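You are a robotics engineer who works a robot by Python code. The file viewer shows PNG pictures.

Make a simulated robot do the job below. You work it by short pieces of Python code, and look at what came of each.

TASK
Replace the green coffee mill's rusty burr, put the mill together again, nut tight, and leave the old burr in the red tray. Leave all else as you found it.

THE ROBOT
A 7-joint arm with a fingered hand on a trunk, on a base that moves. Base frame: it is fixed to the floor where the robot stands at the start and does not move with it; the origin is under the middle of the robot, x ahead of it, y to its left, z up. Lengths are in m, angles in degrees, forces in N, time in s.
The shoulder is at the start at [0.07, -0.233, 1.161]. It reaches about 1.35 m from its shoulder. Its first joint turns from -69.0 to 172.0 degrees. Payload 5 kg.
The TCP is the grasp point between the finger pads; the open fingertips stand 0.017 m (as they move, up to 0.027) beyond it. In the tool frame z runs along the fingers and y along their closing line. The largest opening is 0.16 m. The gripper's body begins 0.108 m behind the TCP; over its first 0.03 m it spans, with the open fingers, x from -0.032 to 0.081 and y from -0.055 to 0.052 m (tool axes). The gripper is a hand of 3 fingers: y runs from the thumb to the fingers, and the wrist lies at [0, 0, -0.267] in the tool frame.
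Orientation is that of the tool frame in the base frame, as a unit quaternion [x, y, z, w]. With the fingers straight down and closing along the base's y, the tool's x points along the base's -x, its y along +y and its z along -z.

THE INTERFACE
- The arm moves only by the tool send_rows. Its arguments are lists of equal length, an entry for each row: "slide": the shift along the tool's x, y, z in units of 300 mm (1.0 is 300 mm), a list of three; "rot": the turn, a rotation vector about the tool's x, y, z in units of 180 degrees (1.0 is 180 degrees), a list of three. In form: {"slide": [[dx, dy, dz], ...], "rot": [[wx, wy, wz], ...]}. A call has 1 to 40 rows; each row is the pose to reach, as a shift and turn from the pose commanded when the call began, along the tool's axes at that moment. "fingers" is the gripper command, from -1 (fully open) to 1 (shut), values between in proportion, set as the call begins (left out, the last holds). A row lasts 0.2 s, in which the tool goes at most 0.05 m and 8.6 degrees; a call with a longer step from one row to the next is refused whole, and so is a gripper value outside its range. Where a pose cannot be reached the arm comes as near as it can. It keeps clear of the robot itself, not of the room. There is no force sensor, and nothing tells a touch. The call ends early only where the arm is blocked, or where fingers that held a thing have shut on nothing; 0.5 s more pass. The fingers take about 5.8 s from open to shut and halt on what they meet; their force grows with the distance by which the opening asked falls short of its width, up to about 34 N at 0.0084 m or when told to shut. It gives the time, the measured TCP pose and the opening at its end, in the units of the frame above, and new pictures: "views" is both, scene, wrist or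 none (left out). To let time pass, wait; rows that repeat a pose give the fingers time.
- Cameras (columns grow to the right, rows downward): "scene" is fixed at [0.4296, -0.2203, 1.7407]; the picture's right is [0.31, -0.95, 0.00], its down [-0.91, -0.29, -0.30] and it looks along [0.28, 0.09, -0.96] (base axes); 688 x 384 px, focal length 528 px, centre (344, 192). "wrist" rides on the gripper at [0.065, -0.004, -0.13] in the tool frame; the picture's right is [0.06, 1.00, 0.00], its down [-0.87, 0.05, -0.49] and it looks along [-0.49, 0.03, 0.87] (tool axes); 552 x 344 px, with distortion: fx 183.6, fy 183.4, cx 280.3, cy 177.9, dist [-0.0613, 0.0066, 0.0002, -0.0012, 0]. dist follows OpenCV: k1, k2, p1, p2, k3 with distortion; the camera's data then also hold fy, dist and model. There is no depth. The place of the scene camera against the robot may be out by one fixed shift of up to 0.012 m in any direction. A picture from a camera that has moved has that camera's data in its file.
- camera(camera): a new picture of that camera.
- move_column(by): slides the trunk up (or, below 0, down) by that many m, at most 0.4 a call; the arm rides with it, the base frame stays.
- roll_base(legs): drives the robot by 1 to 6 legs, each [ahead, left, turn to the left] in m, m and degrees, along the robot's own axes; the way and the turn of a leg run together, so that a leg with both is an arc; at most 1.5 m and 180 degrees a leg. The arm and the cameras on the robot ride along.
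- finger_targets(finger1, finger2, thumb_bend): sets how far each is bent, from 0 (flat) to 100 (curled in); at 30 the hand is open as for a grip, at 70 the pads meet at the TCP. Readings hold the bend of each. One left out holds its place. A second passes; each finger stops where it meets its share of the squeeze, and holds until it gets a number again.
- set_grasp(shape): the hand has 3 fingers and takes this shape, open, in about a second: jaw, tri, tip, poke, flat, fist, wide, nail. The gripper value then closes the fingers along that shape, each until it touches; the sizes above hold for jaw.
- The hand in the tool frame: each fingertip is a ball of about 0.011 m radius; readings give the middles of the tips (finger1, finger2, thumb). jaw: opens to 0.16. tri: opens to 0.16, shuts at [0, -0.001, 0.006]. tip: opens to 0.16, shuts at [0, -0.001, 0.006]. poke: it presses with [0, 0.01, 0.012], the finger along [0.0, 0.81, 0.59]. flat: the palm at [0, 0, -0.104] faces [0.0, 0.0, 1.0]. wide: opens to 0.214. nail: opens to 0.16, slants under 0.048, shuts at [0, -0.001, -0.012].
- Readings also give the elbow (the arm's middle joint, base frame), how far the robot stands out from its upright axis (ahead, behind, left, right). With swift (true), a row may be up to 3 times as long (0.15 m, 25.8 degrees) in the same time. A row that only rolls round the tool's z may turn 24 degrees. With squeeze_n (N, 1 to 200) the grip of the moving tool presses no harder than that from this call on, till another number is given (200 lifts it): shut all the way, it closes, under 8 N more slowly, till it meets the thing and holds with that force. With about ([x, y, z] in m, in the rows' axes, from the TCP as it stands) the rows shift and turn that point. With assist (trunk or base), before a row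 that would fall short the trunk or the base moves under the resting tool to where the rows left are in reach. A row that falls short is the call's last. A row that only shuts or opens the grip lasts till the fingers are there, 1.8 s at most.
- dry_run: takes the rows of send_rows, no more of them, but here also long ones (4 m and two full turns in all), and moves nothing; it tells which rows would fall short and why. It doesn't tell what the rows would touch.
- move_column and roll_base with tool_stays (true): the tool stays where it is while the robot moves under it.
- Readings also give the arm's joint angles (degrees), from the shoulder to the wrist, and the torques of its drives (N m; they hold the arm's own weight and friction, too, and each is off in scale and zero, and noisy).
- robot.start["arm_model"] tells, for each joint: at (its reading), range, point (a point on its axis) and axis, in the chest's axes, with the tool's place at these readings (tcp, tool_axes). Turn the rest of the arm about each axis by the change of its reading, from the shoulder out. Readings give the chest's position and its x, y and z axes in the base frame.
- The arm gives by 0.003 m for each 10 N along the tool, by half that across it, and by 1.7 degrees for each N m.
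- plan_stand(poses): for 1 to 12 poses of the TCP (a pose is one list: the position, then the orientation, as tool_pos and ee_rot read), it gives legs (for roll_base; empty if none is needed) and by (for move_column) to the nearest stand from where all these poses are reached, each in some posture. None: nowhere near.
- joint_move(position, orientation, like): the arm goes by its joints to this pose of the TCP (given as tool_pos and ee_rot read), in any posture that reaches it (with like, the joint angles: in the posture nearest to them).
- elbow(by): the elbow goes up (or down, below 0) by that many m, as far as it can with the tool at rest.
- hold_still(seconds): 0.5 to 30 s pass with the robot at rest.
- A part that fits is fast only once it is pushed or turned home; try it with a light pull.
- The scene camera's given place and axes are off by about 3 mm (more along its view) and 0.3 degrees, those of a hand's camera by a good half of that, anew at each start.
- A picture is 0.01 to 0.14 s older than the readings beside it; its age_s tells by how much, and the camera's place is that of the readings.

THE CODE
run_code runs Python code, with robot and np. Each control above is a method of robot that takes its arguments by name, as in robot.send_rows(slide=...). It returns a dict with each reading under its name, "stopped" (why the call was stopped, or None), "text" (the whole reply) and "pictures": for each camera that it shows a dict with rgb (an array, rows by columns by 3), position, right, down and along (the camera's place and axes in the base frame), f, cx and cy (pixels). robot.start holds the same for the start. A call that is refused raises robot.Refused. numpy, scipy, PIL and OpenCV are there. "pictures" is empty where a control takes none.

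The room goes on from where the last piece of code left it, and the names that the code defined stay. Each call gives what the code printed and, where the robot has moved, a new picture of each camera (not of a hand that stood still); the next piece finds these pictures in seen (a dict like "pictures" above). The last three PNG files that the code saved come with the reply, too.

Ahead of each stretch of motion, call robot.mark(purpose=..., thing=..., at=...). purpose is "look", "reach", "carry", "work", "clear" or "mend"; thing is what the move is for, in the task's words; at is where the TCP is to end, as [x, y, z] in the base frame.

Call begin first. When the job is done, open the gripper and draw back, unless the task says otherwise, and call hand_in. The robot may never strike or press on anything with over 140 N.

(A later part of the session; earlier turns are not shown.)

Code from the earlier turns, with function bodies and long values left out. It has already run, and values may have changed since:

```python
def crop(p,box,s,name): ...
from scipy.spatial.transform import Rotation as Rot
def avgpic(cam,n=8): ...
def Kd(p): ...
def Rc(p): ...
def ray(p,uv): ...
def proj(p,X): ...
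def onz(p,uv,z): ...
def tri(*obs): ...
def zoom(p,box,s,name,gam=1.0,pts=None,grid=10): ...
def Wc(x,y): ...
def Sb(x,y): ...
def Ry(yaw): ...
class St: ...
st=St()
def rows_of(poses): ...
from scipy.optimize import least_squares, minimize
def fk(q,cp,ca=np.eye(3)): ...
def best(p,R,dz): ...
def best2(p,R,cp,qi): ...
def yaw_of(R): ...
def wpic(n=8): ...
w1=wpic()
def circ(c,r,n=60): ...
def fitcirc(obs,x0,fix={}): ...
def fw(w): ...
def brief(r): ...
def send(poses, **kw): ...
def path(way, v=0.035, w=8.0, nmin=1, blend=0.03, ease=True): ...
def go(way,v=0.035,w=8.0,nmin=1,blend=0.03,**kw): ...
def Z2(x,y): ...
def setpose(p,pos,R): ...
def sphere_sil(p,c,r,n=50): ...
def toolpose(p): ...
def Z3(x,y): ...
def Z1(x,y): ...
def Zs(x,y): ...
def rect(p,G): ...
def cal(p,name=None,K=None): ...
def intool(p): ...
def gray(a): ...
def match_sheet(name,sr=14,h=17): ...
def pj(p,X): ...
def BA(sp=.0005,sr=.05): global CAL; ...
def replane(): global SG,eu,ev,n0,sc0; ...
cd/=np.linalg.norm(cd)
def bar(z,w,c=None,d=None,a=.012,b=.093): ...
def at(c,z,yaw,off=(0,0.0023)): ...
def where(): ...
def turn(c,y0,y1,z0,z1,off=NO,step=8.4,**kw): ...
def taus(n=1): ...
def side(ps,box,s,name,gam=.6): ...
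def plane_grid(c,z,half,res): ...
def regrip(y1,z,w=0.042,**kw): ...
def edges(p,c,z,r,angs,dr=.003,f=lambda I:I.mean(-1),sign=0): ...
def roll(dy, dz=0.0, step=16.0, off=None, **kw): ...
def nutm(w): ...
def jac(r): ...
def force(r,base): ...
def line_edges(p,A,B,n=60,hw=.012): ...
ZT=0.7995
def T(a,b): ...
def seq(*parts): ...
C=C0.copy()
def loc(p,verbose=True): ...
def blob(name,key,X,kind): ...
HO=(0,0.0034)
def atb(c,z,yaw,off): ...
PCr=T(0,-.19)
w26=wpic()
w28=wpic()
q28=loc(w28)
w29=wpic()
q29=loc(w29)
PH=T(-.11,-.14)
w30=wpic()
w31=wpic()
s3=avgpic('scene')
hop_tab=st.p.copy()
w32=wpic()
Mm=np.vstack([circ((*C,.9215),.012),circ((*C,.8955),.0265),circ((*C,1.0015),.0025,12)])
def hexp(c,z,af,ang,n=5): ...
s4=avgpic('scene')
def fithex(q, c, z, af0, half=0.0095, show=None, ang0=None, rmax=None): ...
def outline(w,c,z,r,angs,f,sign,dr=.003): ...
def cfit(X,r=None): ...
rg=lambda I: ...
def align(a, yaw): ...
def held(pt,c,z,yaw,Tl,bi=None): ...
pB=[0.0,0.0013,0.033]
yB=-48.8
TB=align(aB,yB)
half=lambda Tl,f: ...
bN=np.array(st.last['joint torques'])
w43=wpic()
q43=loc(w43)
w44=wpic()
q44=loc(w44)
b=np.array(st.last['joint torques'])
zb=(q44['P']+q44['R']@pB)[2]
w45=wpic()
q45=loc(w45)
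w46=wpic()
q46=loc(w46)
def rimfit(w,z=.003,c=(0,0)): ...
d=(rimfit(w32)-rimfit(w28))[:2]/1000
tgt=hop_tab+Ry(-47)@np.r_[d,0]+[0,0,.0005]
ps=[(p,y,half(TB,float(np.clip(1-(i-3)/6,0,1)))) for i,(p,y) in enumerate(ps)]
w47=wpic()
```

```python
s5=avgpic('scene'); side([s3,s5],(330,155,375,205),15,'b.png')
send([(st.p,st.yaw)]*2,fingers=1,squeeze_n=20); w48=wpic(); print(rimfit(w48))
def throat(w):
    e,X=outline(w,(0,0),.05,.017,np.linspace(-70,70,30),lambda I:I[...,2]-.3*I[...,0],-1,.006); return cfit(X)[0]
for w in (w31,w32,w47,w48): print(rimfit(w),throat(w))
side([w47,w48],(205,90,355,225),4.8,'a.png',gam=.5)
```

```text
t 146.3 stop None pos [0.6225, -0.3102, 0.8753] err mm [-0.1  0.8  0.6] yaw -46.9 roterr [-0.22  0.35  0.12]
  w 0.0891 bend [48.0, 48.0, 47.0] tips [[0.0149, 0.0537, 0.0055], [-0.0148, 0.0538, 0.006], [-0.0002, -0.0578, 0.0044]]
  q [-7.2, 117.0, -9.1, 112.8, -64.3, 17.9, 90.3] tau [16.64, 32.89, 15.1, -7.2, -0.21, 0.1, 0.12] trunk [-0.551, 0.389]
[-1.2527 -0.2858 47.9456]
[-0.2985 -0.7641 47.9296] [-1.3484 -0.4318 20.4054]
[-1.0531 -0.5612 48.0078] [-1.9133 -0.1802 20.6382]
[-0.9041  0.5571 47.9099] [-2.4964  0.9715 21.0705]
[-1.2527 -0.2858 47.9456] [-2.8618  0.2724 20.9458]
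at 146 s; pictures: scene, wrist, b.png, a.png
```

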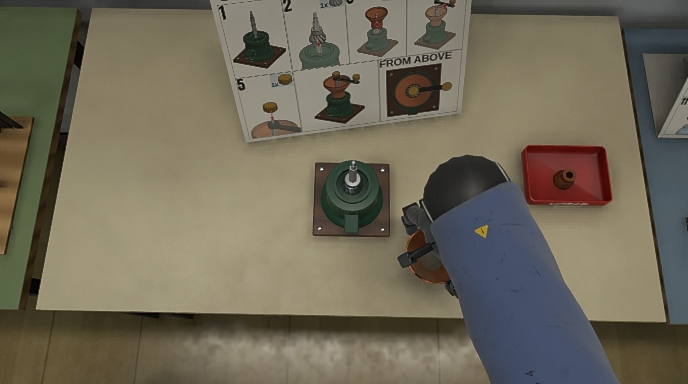

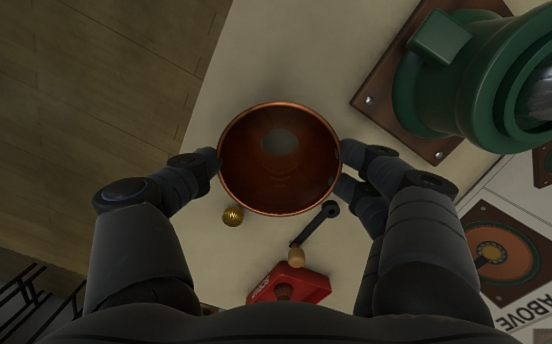

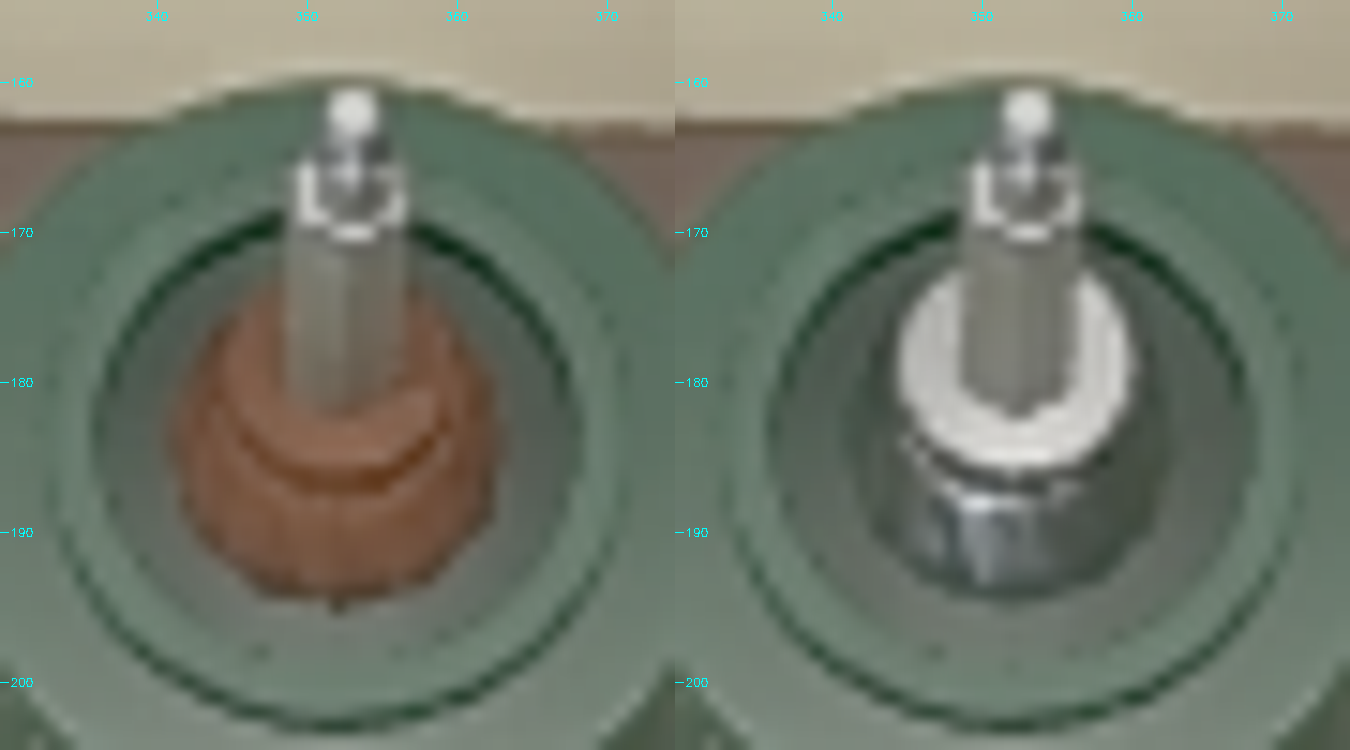

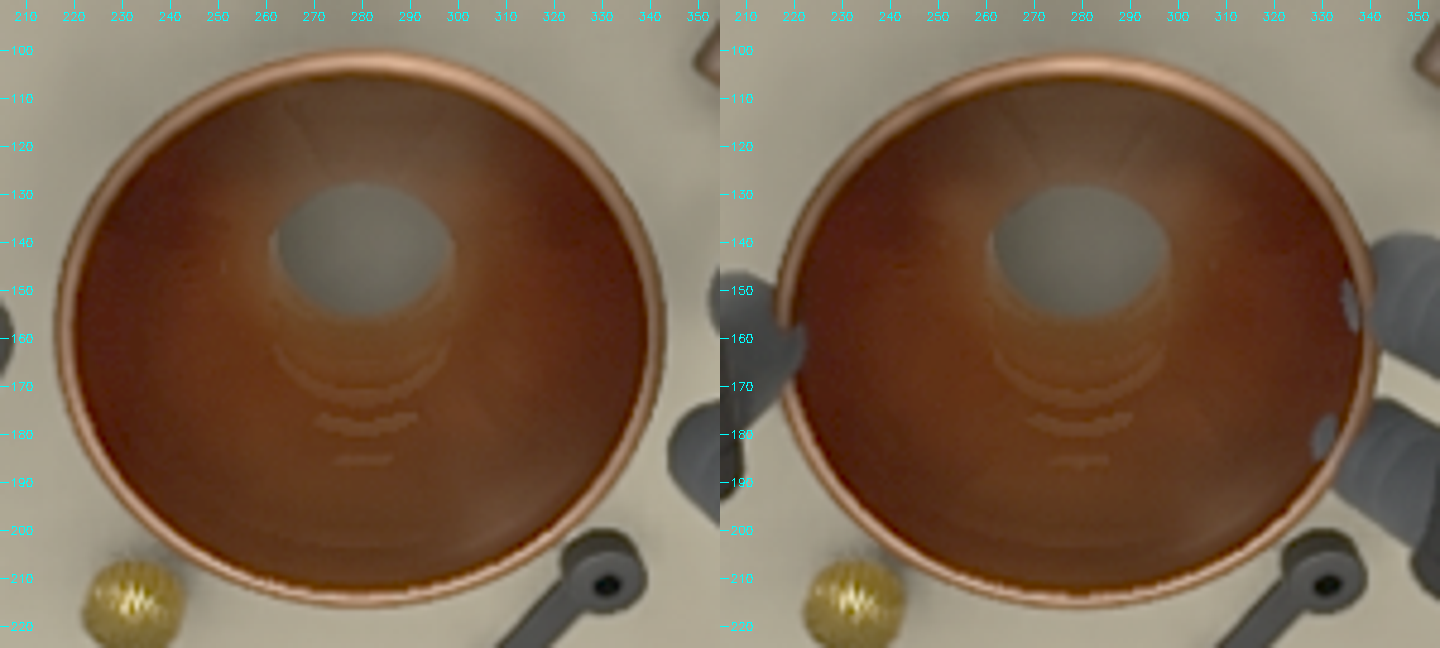

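```python
robot.mark(purpose='carry',thing='hopper (back onto the mill)',at=[*C,0.967])
PO3=(-0.001,0.0); BI=np.array([-0.0012,0.0,0.0015])
ps=seq(([(st.p+[0,0,0.015],-47)],dict(v=.008,ease=False)),([(np.r_[st.p[:2],1.115],-47),atb(C,1.115,-47,PO3),atb(C,1.07,-47,PO3)],dict(v=.03,blend=.05)),([atb(C,.979,-47,PO3)],dict(v=.02)))
print(np.array([np.r_[np.linalg.norm(p[0][:2]-C),p[0][2]] for p in ps]).T)
send(ps); w49=wpic(); q49=loc(w49); b=np.array(st.last['joint torques']); rf=rimfit(w49); print(rf)
print('axis in tool',q49['R'].T@(np.r_[C,q49['P'][2]-.003]-q49['P'])*1000,q49['R'].T@(np.r_[C,q49['P'][2]-.077]-q49['P'])*1000)
side([w28,w49],(235,90,325,225),7,'a.png',gam=.5)
```

```text
[[0.1792 0.1792 0.1792 0.1792 0.1792 0.1792 0.1792 0.1792 0.1782 0.166
  0.1399 0.1111 0.0822 0.0533 0.0246 0.0003 0.0009 0.0009 0.0009 0.0009
  0.0009 0.0009 0.0009 0.0009]
 [0.8822 0.8897 0.9041 0.933  0.9619 0.9907 1.0196 1.0485 1.0773 1.1029
  1.114  1.1144 1.1142 1.114  1.112  1.0986 1.0786 1.0685 1.0585 1.0385
  1.0185 0.9985 0.9845 0.9775]]
t 151.5 stop None pos [0.6908, -0.1438, 0.9792] err mm [ 1.7 -0.1  1.7] yaw -46.9 roterr [-0.16  0.2   0.12]
  w 0.0891 bend [48.0, 48.0, 47.0] tips [[0.0149, 0.0537, 0.0055], [-0.0148, 0.0538, 0.006], [-0.0002, -0.0578, 0.0044]]
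  q [-22.4, 131.9, 12.1, 111.0, -60.4, 29.4, 105.7] tau [25.84, 23.82, 13.68, -11.38, -0.26, 0.15, 0.08] trunk [-0.551, 0.389]
  loc n 12 ['scFL', 'scBL'] P [ 0.688  -0.1435  0.9792] vs cmd mm [-1.1   0.13  1.71] rot [-0.2   0.2   0.15] rms 0.46
[-1.3216 -0.0526 47.6655]
axis in tool [-1.0302 -0.1483  3.001 ] [-1.0158  0.2227 77.    ]
at 152 s; pictures: scene, wrist, a.png
```

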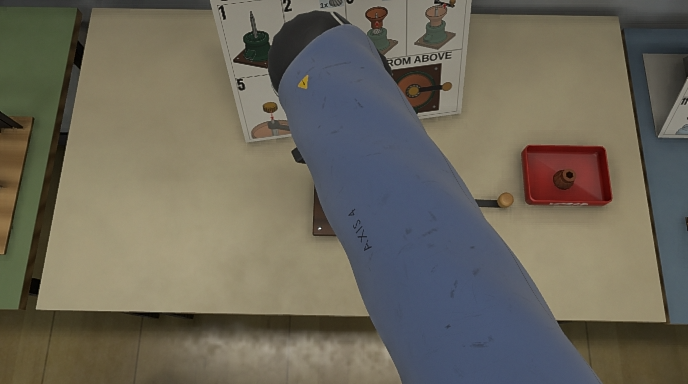

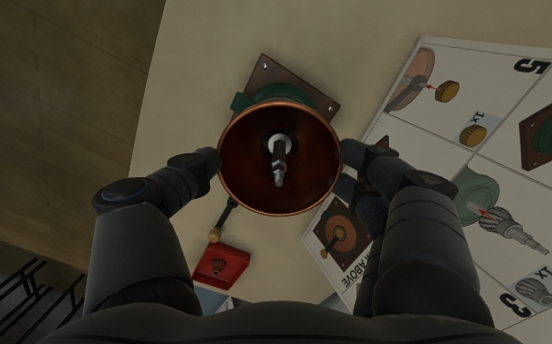

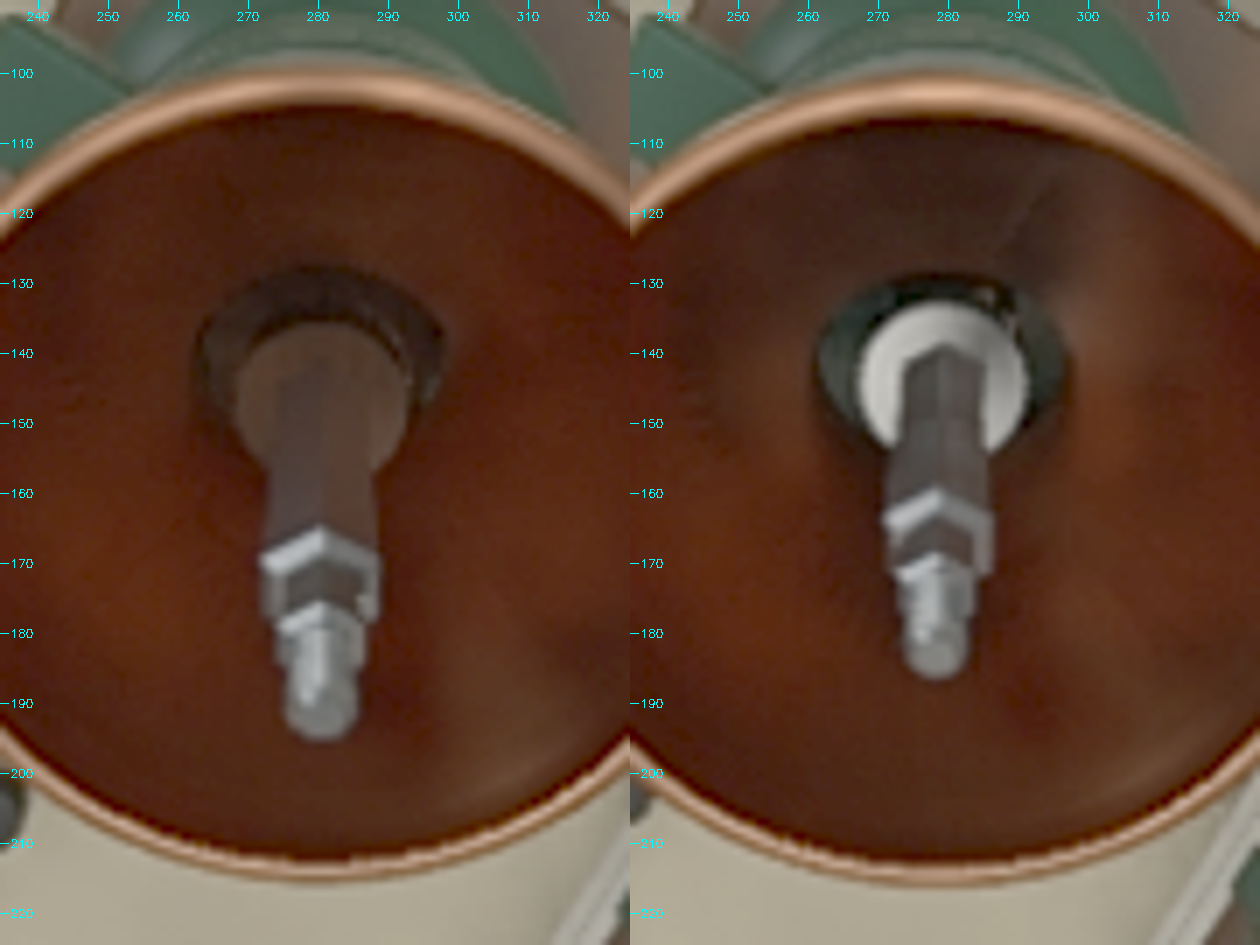

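```python
send([atb(C,z,-47,PO3) for z in (.976,.973,.970,.967,.965,.9635)]); force(st.last,b); w50=wpic(); q50=loc(w50); print(rimfit(w50))
def rimworld(w,q):
    e,_=outline(w,(0,0),q['P'][2]-.964,.047,np.r_[np.linspace(-60,55,25),np.linspace(125,240,25)],lambda I:I[...,1],1,.004)
    x,_=fitcirc([(q,e)],[*C,.964,.0477],{3:.0477}); return (x[:3]-np.r_[C,0])*1000
print(rimworld(w28,q28),rimworld(w29,q29),rimworld(w49,q49),rimworld(w50,q50))
```

```text
t 153.0 stop None pos [0.69, -0.1435, 0.9659] err mm [0.9 0.2 3.9] yaw -46.9 roterr [-0.11  0.05  0.12]
  w 0.0891 bend [48.0, 48.0, 47.0] tips [[0.0149, 0.0537, 0.0055], [-0.0148, 0.0538, 0.006], [-0.0002, -0.0578, 0.0044]]
  q [-23.4, 131.4, 12.1, 111.2, -59.7, 28.2, 106.0] tau [23.14, 22.5, 11.93, -9.3, -0.1, -0.09, 0.18] trunk [-0.551, 0.389]
  force on thing [ 0.9 -0.  -5.8]
  loc n 11 ['scFL', 'scBL'] P [ 0.6884 -0.1436  0.9665] vs cmd mm [-0.71  0.05  4.46] rot [-0.21  0.1   0.08] rms 0.5
[-1.5679 -0.0767 47.875 ]
[ -0.059   -0.3705 964.2441] [ -1.1315  -1.3539 964.1894] [  1.4259  -0.2599 961.3314] [  0.3128   0.1375 964.6786]
at 153 s; pictures: scene, wrist
```

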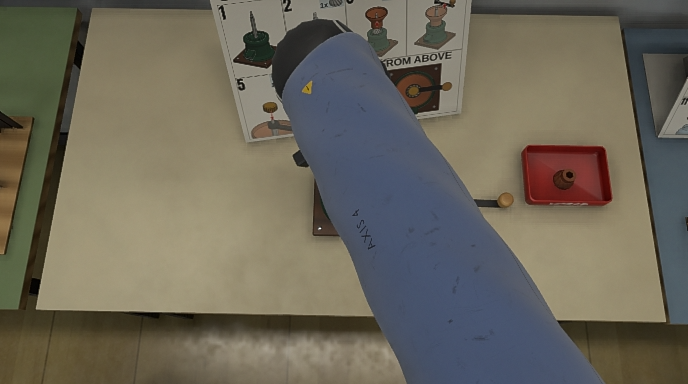

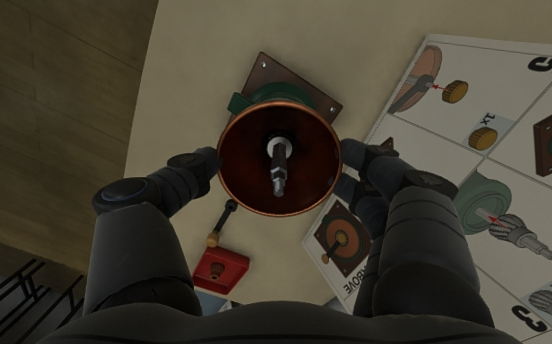

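```python
robot.mark(purpose='clear',thing='hopper',at=[*C,1.0])
send([atb(C,.967,-47,PO3)]*3,fingers=fw(0.116)); w51=wpic(); q51=loc(w51); print(rimworld(w51,q51))
go([atb(C,1.0,-47,PO3)],v=.02)
cs=cal(s4); e=edges(cs,PCr,.806,.012,np.linspace(-10,220,30),dr=.005,sign=1); x,_=fitcirc([(cs,e)],[*PCr,.806,.012],{2:.806}); print(x,PCr); HC=x[:2]
robot.mark(purpose='reach',thing='crank',at=[*HC,0.817])
ps=seq(([atb(C,1.06,-47,PO3),atb(HC,1.05,-47,HO),atb(HC,0.84,-47,HO)],dict(v=.032,blend=.05)))
print(np.array([np.r_[np.linalg.norm(p[0][:2]-C),p[0][2]] for p in ps]).T)
send(ps,fingers=fw(0.034)); w52=wpic(); where(); b=np.array(st.last['joint torques'])
def hubfit(w,z,angs=np.r_[np.linspace(-95,-60,8),np.linspace(60,170,25)],sign=1):
    e,X=outline(w,(0,.0034),z,.012,angs,lambda I:I[...,0],sign,.003); return cfit(X)[0]
print(hubfit(w52,.028),hubfit(w26,.006))
zoom(w52,(220,110,330,250),7,'a.png',gam=.6)
```

```text
t 154.1 stop None pos [0.691, -0.1432, 0.9674] err mm [1.9 0.5 1.9] yaw -46.9 roterr [-0.21  0.09  0.12]
  w 0.1102 bend [41.0, 42.0, 43.0] tips [[0.0152, 0.0683, 0.0068], [-0.015, 0.0674, 0.007], [-0.0004, -0.0704, 0.0046]]
  q [-23.3, 131.5, 12.1, 111.2, -59.8, 28.4, 106.0] tau [24.4, 24.14, 12.86, -10.8, -0.36, 0.23, 0.14] trunk [-0.551, 0.389]
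  loc n 12 ['scFL', 'scBL'] P [ 0.6884 -0.144   0.9676] vs cmd mm [-0.7  -0.32  2.05] rot [-0.17  0.12  0.14] rms 0.39
[  0.3718  -0.3953 964.3033]
t 154.9 stop None pos [0.6891, -0.1431, 1.0006] err mm [-0.   0.6  2.1] yaw -46.9 roterr [-0.11  0.05  0.12]
  w 0.1157 bend [41.0, 41.0, 41.0] tips [[0.0152, 0.0683, 0.0068], [-0.0149, 0.0681, 0.0072], [-0.0004, -0.0704, 0.0046]]
  q [-20.9, 132.5, 12.3, 110.4, -61.6, 31.2, 105.0] tau [24.09, 23.53, 12.6, -11.19, -0.4, 0.27, 0.14] trunk [-0.551, 0.389]
[ 0.7413 -0.3266  0.806   0.0131] [ 0.7426 -0.3266]
[[0.0009 0.0042 0.0331 0.0648 0.0965 0.1282 0.1596 0.1845 0.1915 0.1916
  0.1916 0.1916 0.1916 0.1916 0.1916]
 [1.0144 1.045  1.0558 1.0551 1.0534 1.0518 1.0479 1.0295 0.9988 0.9671
  0.9353 0.9036 0.8718 0.8496 0.8385]]
t 158.3 stop None pos [0.7414, -0.3283, 0.8405] err mm [1.4 0.6 2. ] yaw -46.9 roterr [-0.06  0.15  0.12]
  w 0.0331 bend [62.0, 62.0, 62.0] tips [[0.0152, 0.0272, 0.0064], [-0.0156, 0.027, 0.0064], [0.0002, -0.0283, 0.0046]]
  q [-29.4, 123.1, 0.6, 96.3, -54.2, 24.5, 87.3] tau [25.07, 28.35, 12.62, -9.45, -0.25, 0.11, 0.2] trunk [-0.551, 0.389]
  cam-based [ 0.739  -0.3302  0.8407] err mm [-1.   -1.22  2.2 ] yaw -46.84 roterr [-0.17  0.05  0.16]
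[ 1.3367  3.9563 11.8861] [ 1.1347  3.8787 11.7949]
at 158 s; pictures: scene, wrist, a.png
```

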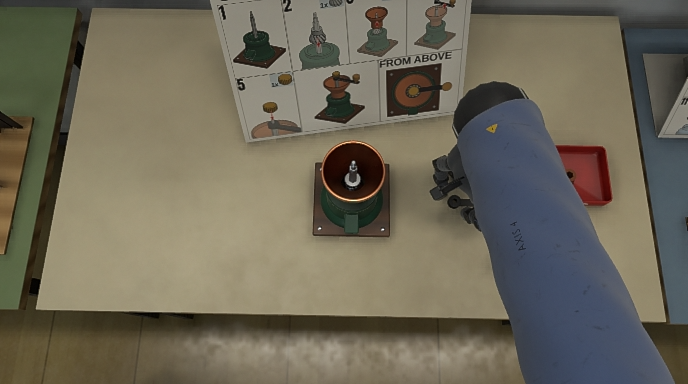

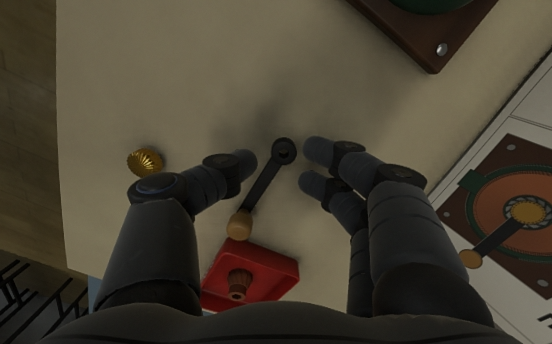

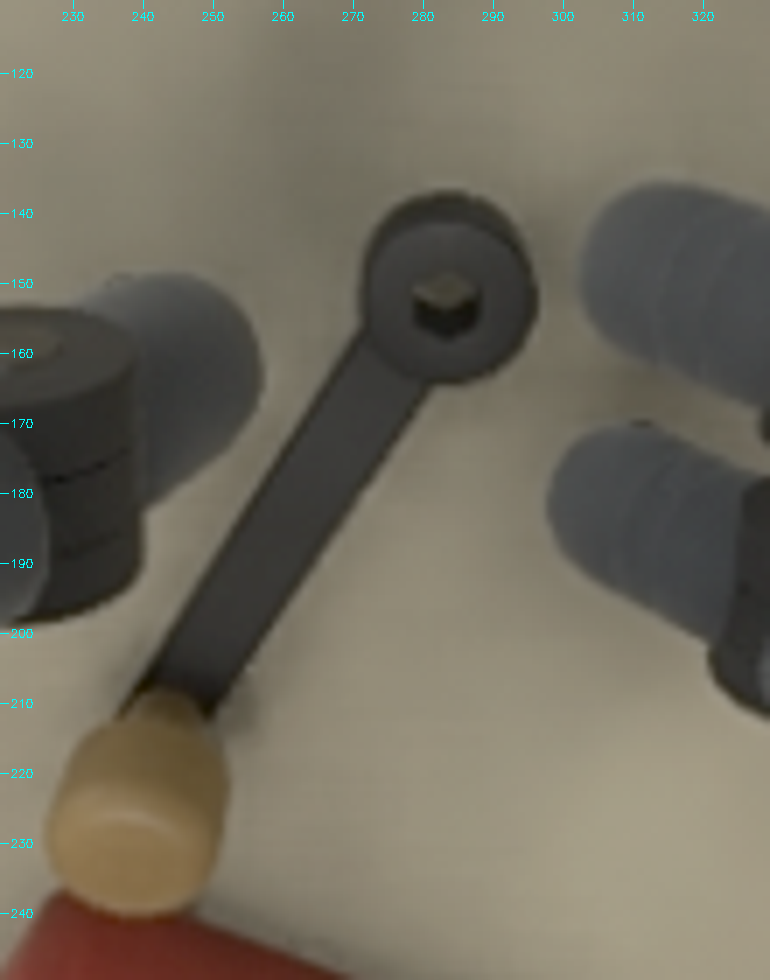

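```python
p=st.p+st.R@[.0012,.0005,0]
send([(np.r_[p[:2],z],-47) for z in (.831,.822,.816,.813,.8115)]); force(st.last,b); w53=wpic(); print(hubfit(w53,.005))
send([(st.p,st.yaw)]*2,fingers=1,squeeze_n=22); force(st.last,b); w54=wpic()
robot.mark(purpose='carry',thing='crank (back onto the spindle)',at=[*C,0.995])
if st.last['grip_width']>.009:
    send([(np.r_[p[:2],z],-47) for z in (.815,.819,.823,.826)]); force(st.last,b)
w55=wpic()
side([w53,w54,w55],(220,130,315,270),5,'a.png',gam=.6)
```

```text
t 159.6 stop None pos [0.7415, -0.3269, 0.8195] err mm [2.  0.8 8. ] yaw -46.9 roterr [-0.26 -0.01  0.12]
  w 0.0343 bend [62.0, 62.0, 61.0] tips [[0.0152, 0.0272, 0.0064], [-0.0152, 0.0268, 0.0053], [0.0002, -0.0311, 0.0054]]
  q [-31.9, 122.5, 1.5, 96.1, -52.9, 23.0, 87.8] tau [19.9, 25.18, 10.04, -6.34, 0.0, 0.3, 0.13] trunk [-0.551, 0.389]
  force on thing [ 0.1  1.  -9.2]
[ 0.7551  2.1754 11.8124]
t 161.6 stop None pos [0.7403, -0.3273, 0.8173] err mm [0.8 0.4 5.8] yaw -46.9 roterr [-0.36  0.03  0.12]
  w 0.0159 bend [69.0, 69.0, 65.0] tips [[0.0152, 0.014, 0.0052], [-0.0147, 0.0142, 0.0055], [0.0, -0.0194, 0.0047]]
  q [-32.0, 122.5, 1.5, 96.2, -52.9, 23.0, 87.9] tau [21.94, 25.01, 10.7, -5.84, 0.31, 0.31, 0.15] trunk [-0.551, 0.389]
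  force on thing [ 0.6  1.7 -8.1]
t 162.9 stop None pos [0.7389, -0.3263, 0.8271] err mm [-0.6  1.4  1.1] yaw -46.9 roterr [0.   0.   0.12]
  w 0.0092 bend [71.0, 71.0, 68.0] tips [[0.0157, 0.0086, 0.0041], [-0.0145, 0.0094, 0.0054], [-0.0004, -0.0122, 0.0017]]
  q [-30.6, 122.5, 1.2, 96.5, -53.6, 23.5, 87.7] tau [24.53, 29.01, 13.01, -8.51, -0.38, 0.11, 0.16] trunk [-0.551, 0.389]
  force on thing [-0.3 -0.1  0.2]
at 163 s; pictures: scene, wrist, a.png
```

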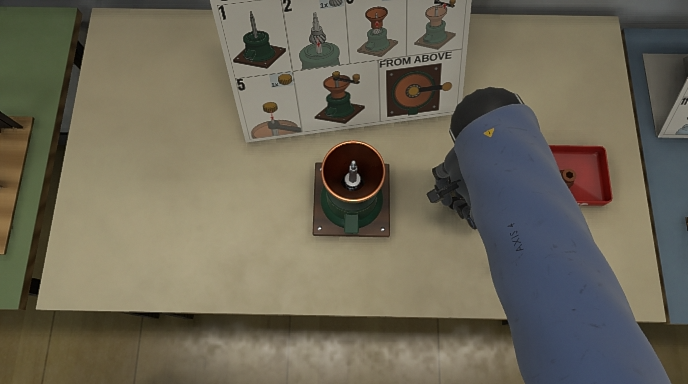

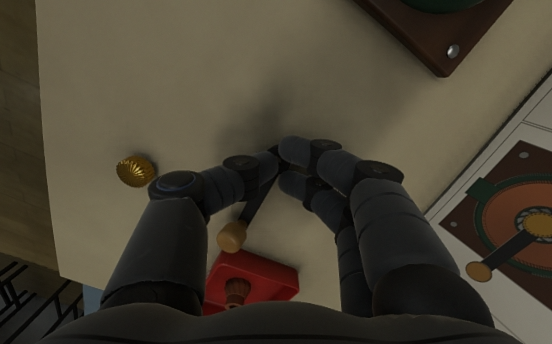

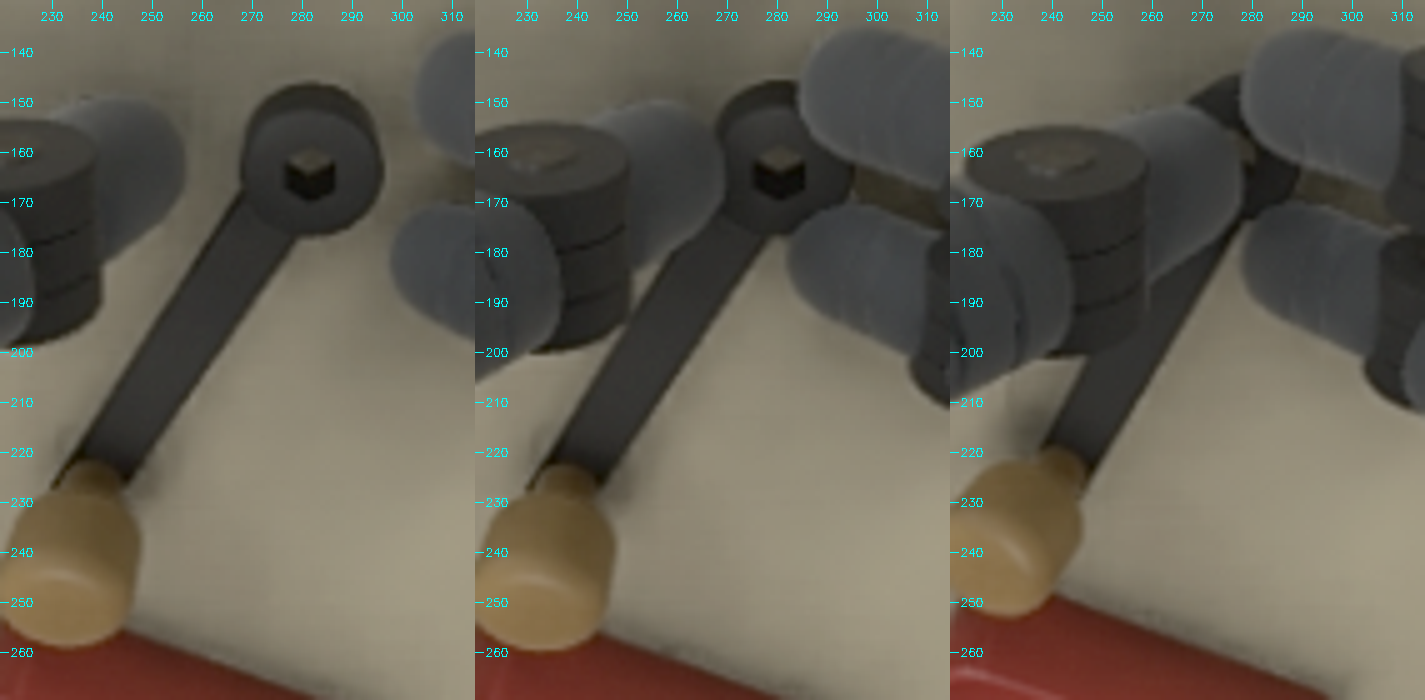

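```python
robot.mark(purpose='mend',thing='crank (hub slipped from the fingertips)',at=[*HC,0.83])
send([(st.p,st.yaw)]*3,fingers=fw(0.04)); w56=wpic(); where()
side([w52,w56],(205,120,315,270),6.5,'a.png',gam=.6)
```

```text
t 164.2 stop None pos [0.7389, -0.3263, 0.8271] err mm [-0.6  1.4  1.1] yaw -46.9 roterr [-0.11  0.05  0.12]
  w 0.0391 bend [60.0, 60.0, 60.0] tips [[0.0149, 0.0305, 0.0059], [-0.0153, 0.0292, 0.0062], [-0.0002, -0.0323, 0.0046]]
  q [-30.6, 122.6, 1.2, 96.5, -53.6, 23.5, 87.7] tau [24.88, 28.8, 12.91, -8.6, -0.35, 0.18, 0.13] trunk [-0.551, 0.389]
  cam-based [ 0.7382 -0.3262  0.8271] err mm [-1.29  1.56  1.05] yaw -46.91 roterr [-0.1   0.04  0.09]
at 164 s; pictures: scene, wrist, a.png
```

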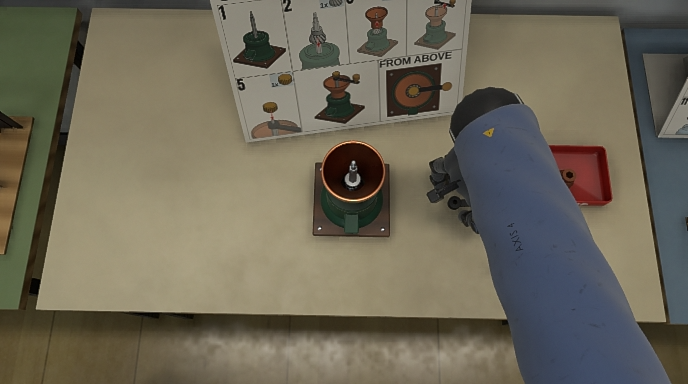

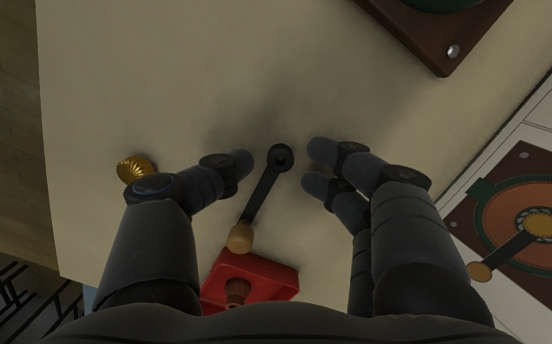

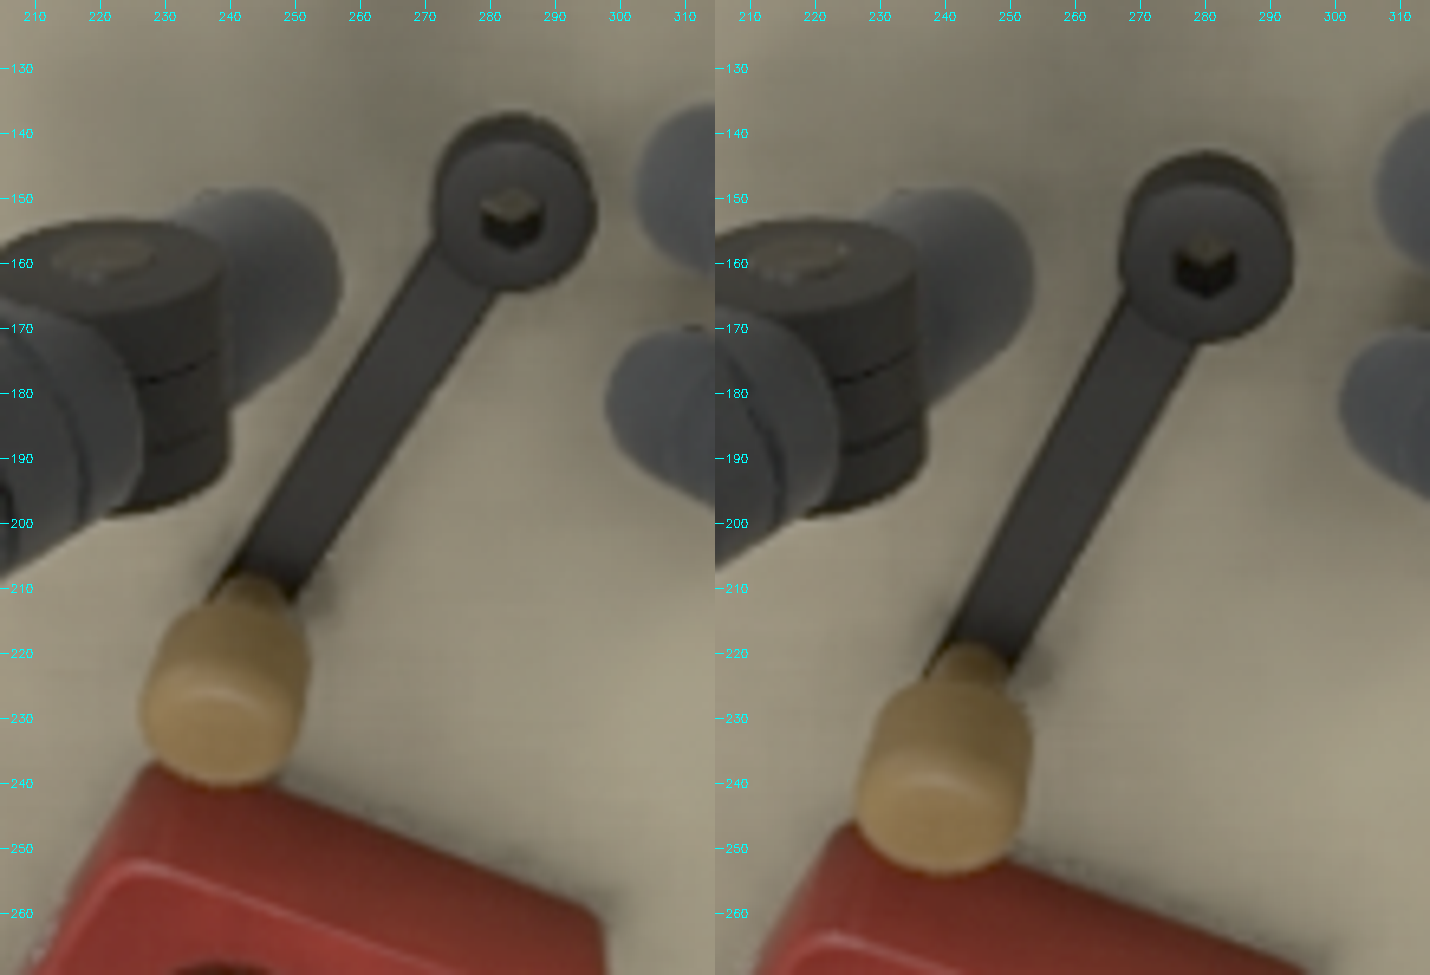

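```python
q=cal(w56)
hub=onz(q,(280.1,160.2),ZT+.012); kn=onz(q,(239.6,245.3),ZT+.034); print(hub,kn,np.linalg.norm((kn-hub)[:2]),np.degrees(np.arctan2(*(kn-hub)[1::-1])))
def crank_model(L=.088,hk=.034):
    # crank frame: origin at the hub's bottom centre, x toward the knob, z up
    return np.vstack([circ((0,0,0),.012,40),circ((0,0,.012),.012,40),hexp((0,0),.012,.0085,30,3),hexp((0,0),0,.0085,30,3),circ((L,0,hk-.002),.0125,40),circ((L,0,.016),.0125,40),bar(.004,.012,np.zeros(2),np.array([1.,0]))])
ang=np.degrees(np.arctan2(*(kn-hub)[1::-1]))
X=crank_model()@Rot.from_euler('z',ang,degrees=True).as_matrix().T+np.r_[hub[:2],ZT]
zoom(w56,(215,135,305,262),9,'a.png',gam=.6,pts=proj(q,X))
X=crank_model()@Rot.from_euler('z',-73.5,degrees=True).as_matrix().T+np.r_[C,.978]
zoom(w1,(215,165,305,205),14,'b.png',gam=.6,pts=proj(cal(w1,'w1'),X))
```

```text
[ 0.7393 -0.3259  0.8115] [ 0.7712 -0.4103  0.8335] 0.09018212096737468 -69.29072709616585
at 164 s; pictures: a.png, b.png
```

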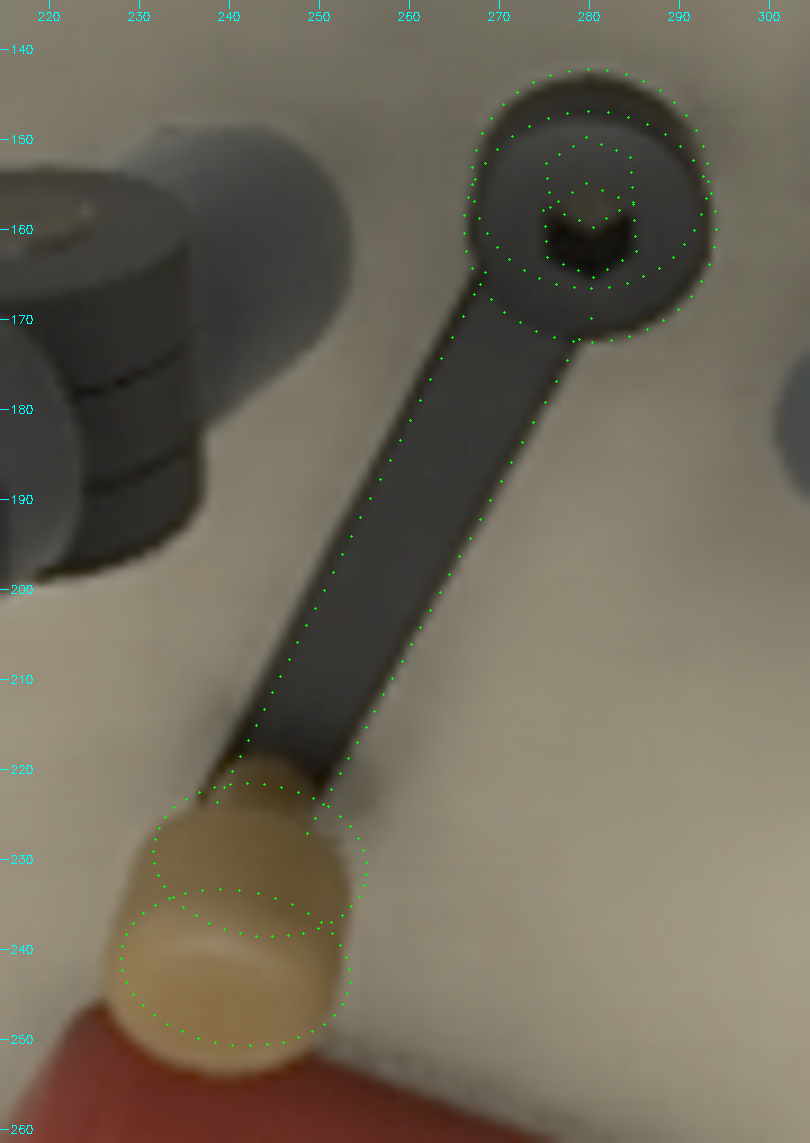

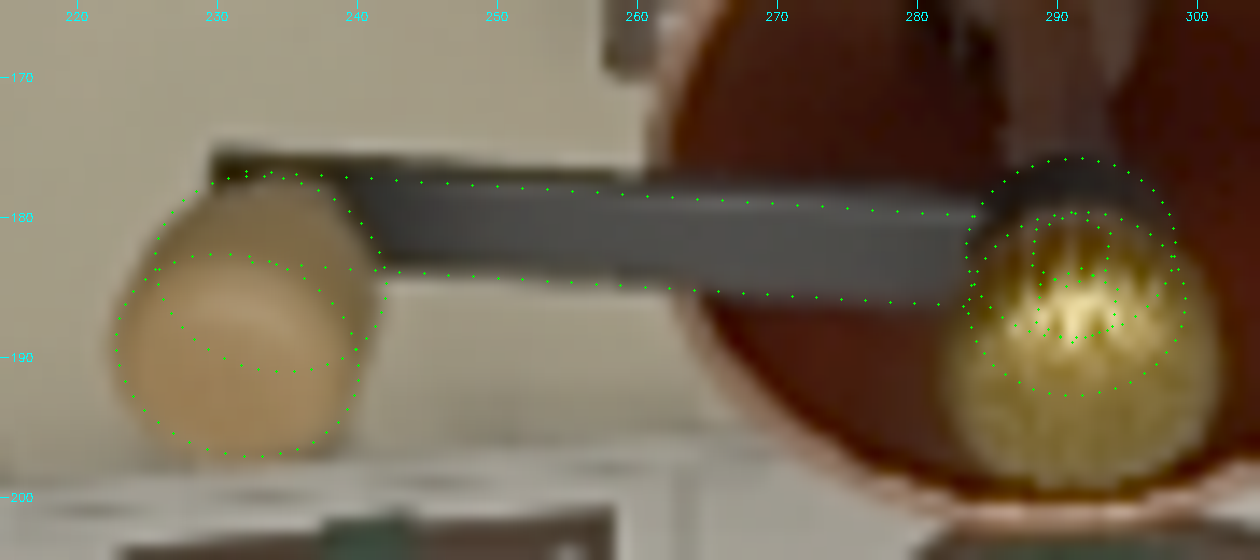

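```python
KN=hub[:2]+.0883*np.array([np.cos(np.radians(-70)),np.sin(np.radians(-70))]); print(KN)
robot.mark(purpose='mend',thing='crank (take it by the knob)',at=[*KN,0.8315])
TK=align([0,-.07,1],-70); pK=[0,.003,.0055]; bi=np.array([-.0008,.0008,.0015])
end=held(pK,KN,ZT+.026,-70,TK,bi)
ps=path([(np.r_[st.p[:2],.868],-52),(np.r_[end[0][:2],.868],-70),(end[0],-70)],v=.02,blend=.03); n=len(ps)
ps=[(p,y,half(TK,min(1,(i+1)/(n-3)))) for i,(p,y) in enumerate(ps)]
send(ps); w57=wpic(); where(); b=np.array(st.last['joint torques'])
e,X=outline(w57,(0,.003),-.001,.0125,np.linspace(70,290,40),lambda I:I[...,0]-I[...,1],-1,.004); print(cfit(X))
zoom(w57,(220,0,340,210),5.5,'a.png',gam=.6,pts=e)
```

```text
[ 0.7695 -0.4089]
t 166.4 stop None pos [0.7674, -0.4103, 0.8307] err mm [0.3 0.5 1.4] yaw -69.8 roterr [0.1  0.07 0.21]
  w 0.0391 bend [60.0, 60.0, 60.0] tips [[0.0151, 0.031, 0.0058], [-0.0155, 0.0301, 0.0067], [-0.0002, -0.0323, 0.0046]]
  q [-28.2, 116.5, 0.7, 87.9, -56.1, 23.4, 99.8] tau [23.75, 32.64, 13.86, -8.97, -0.08, 0.03, 0.11] trunk [-0.551, 0.389]
  cam-based [ 0.767  -0.4107  0.8312] err mm [-0.18  0.13  1.89] yaw -69.85 roterr [ 0.14 -0.01  0.15]
(array([-1.171 ,  3.8979, 12.7768]), np.float64(0.17448789436634282))
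at 166 s; pictures: scene, wrist, a.png
```

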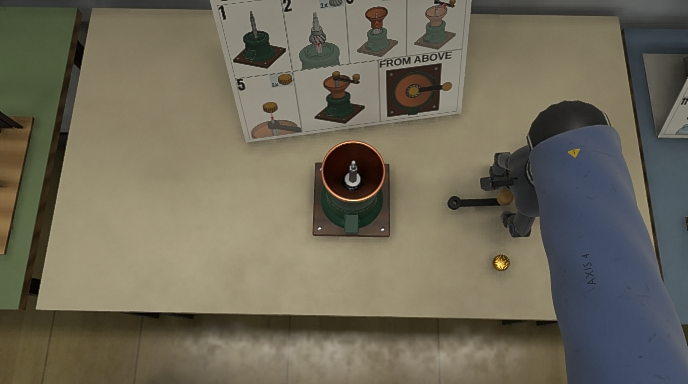

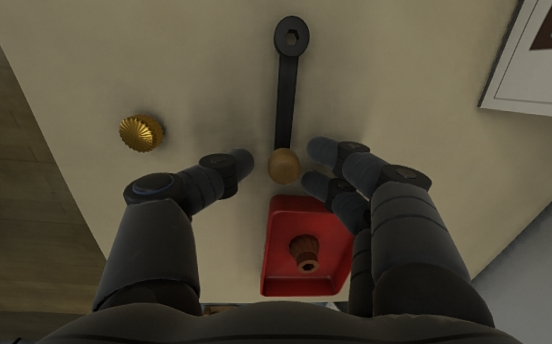

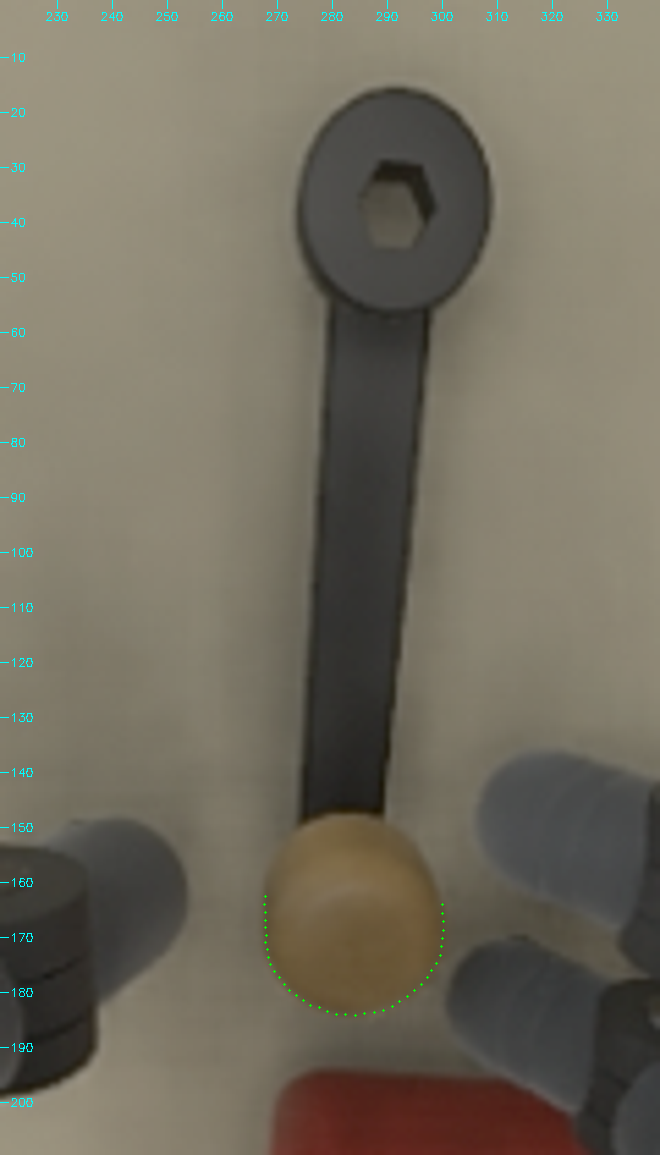

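```python
send([(st.p,-70,TK)]*2,fingers=1,squeeze_n=18); w58=wpic(); force(st.last,b)
robot.mark(purpose='carry',thing='crank (back onto the spindle)',at=[*(C+.0883*cd),1.01])
p=st.p.copy(); send([(p+[0,0,z],-70,TK) for z in (.003,.008,.014,.018)]); force(st.last,b); w59=wpic()
side([w57,w58,w59],(245,0,330,200),5.5,'a.png',gam=.6)
```

```text
t 168.0 stop None pos [0.7677, -0.41, 0.831] err mm [0.6 0.8 1.7] yaw -69.8 roterr [ 0.03 -0.02  0.2 ]
  w 0.0153 bend [67.0, 66.0, 66.0] tips [[0.015, 0.0181, 0.0061], [-0.0148, 0.018, 0.0055], [-0.0001, -0.0184, 0.0033]]
  q [-28.1, 116.5, 0.7, 87.9, -56.1, 23.3, 99.8] tau [23.61, 33.23, 14.12, -9.05, -0.14, 0.1, 0.1] trunk [-0.551, 0.389]
  force on thing [-0.3  0.1  0.6]
t 169.3 stop None pos [0.7677, -0.411, 0.8489] err mm [ 0.6 -0.2  1.6] yaw -69.8 roterr [-0.03 -0.12  0.2 ]
  w 0.0153 bend [67.0, 66.0, 66.0] tips [[0.015, 0.0181, 0.0061], [-0.0148, 0.018, 0.0055], [-0.0001, -0.0184, 0.0033]]
  q [-26.4, 117.5, -0.5, 88.1, -56.6, 24.5, 99.9] tau [22.9, 33.88, 14.16, -10.1, -0.19, 0.29, 0.1] trunk [-0.551, 0.389]
  force on thing [-0.8  0.5  1.1]
at 169 s; pictures: scene, wrist, a.png
```

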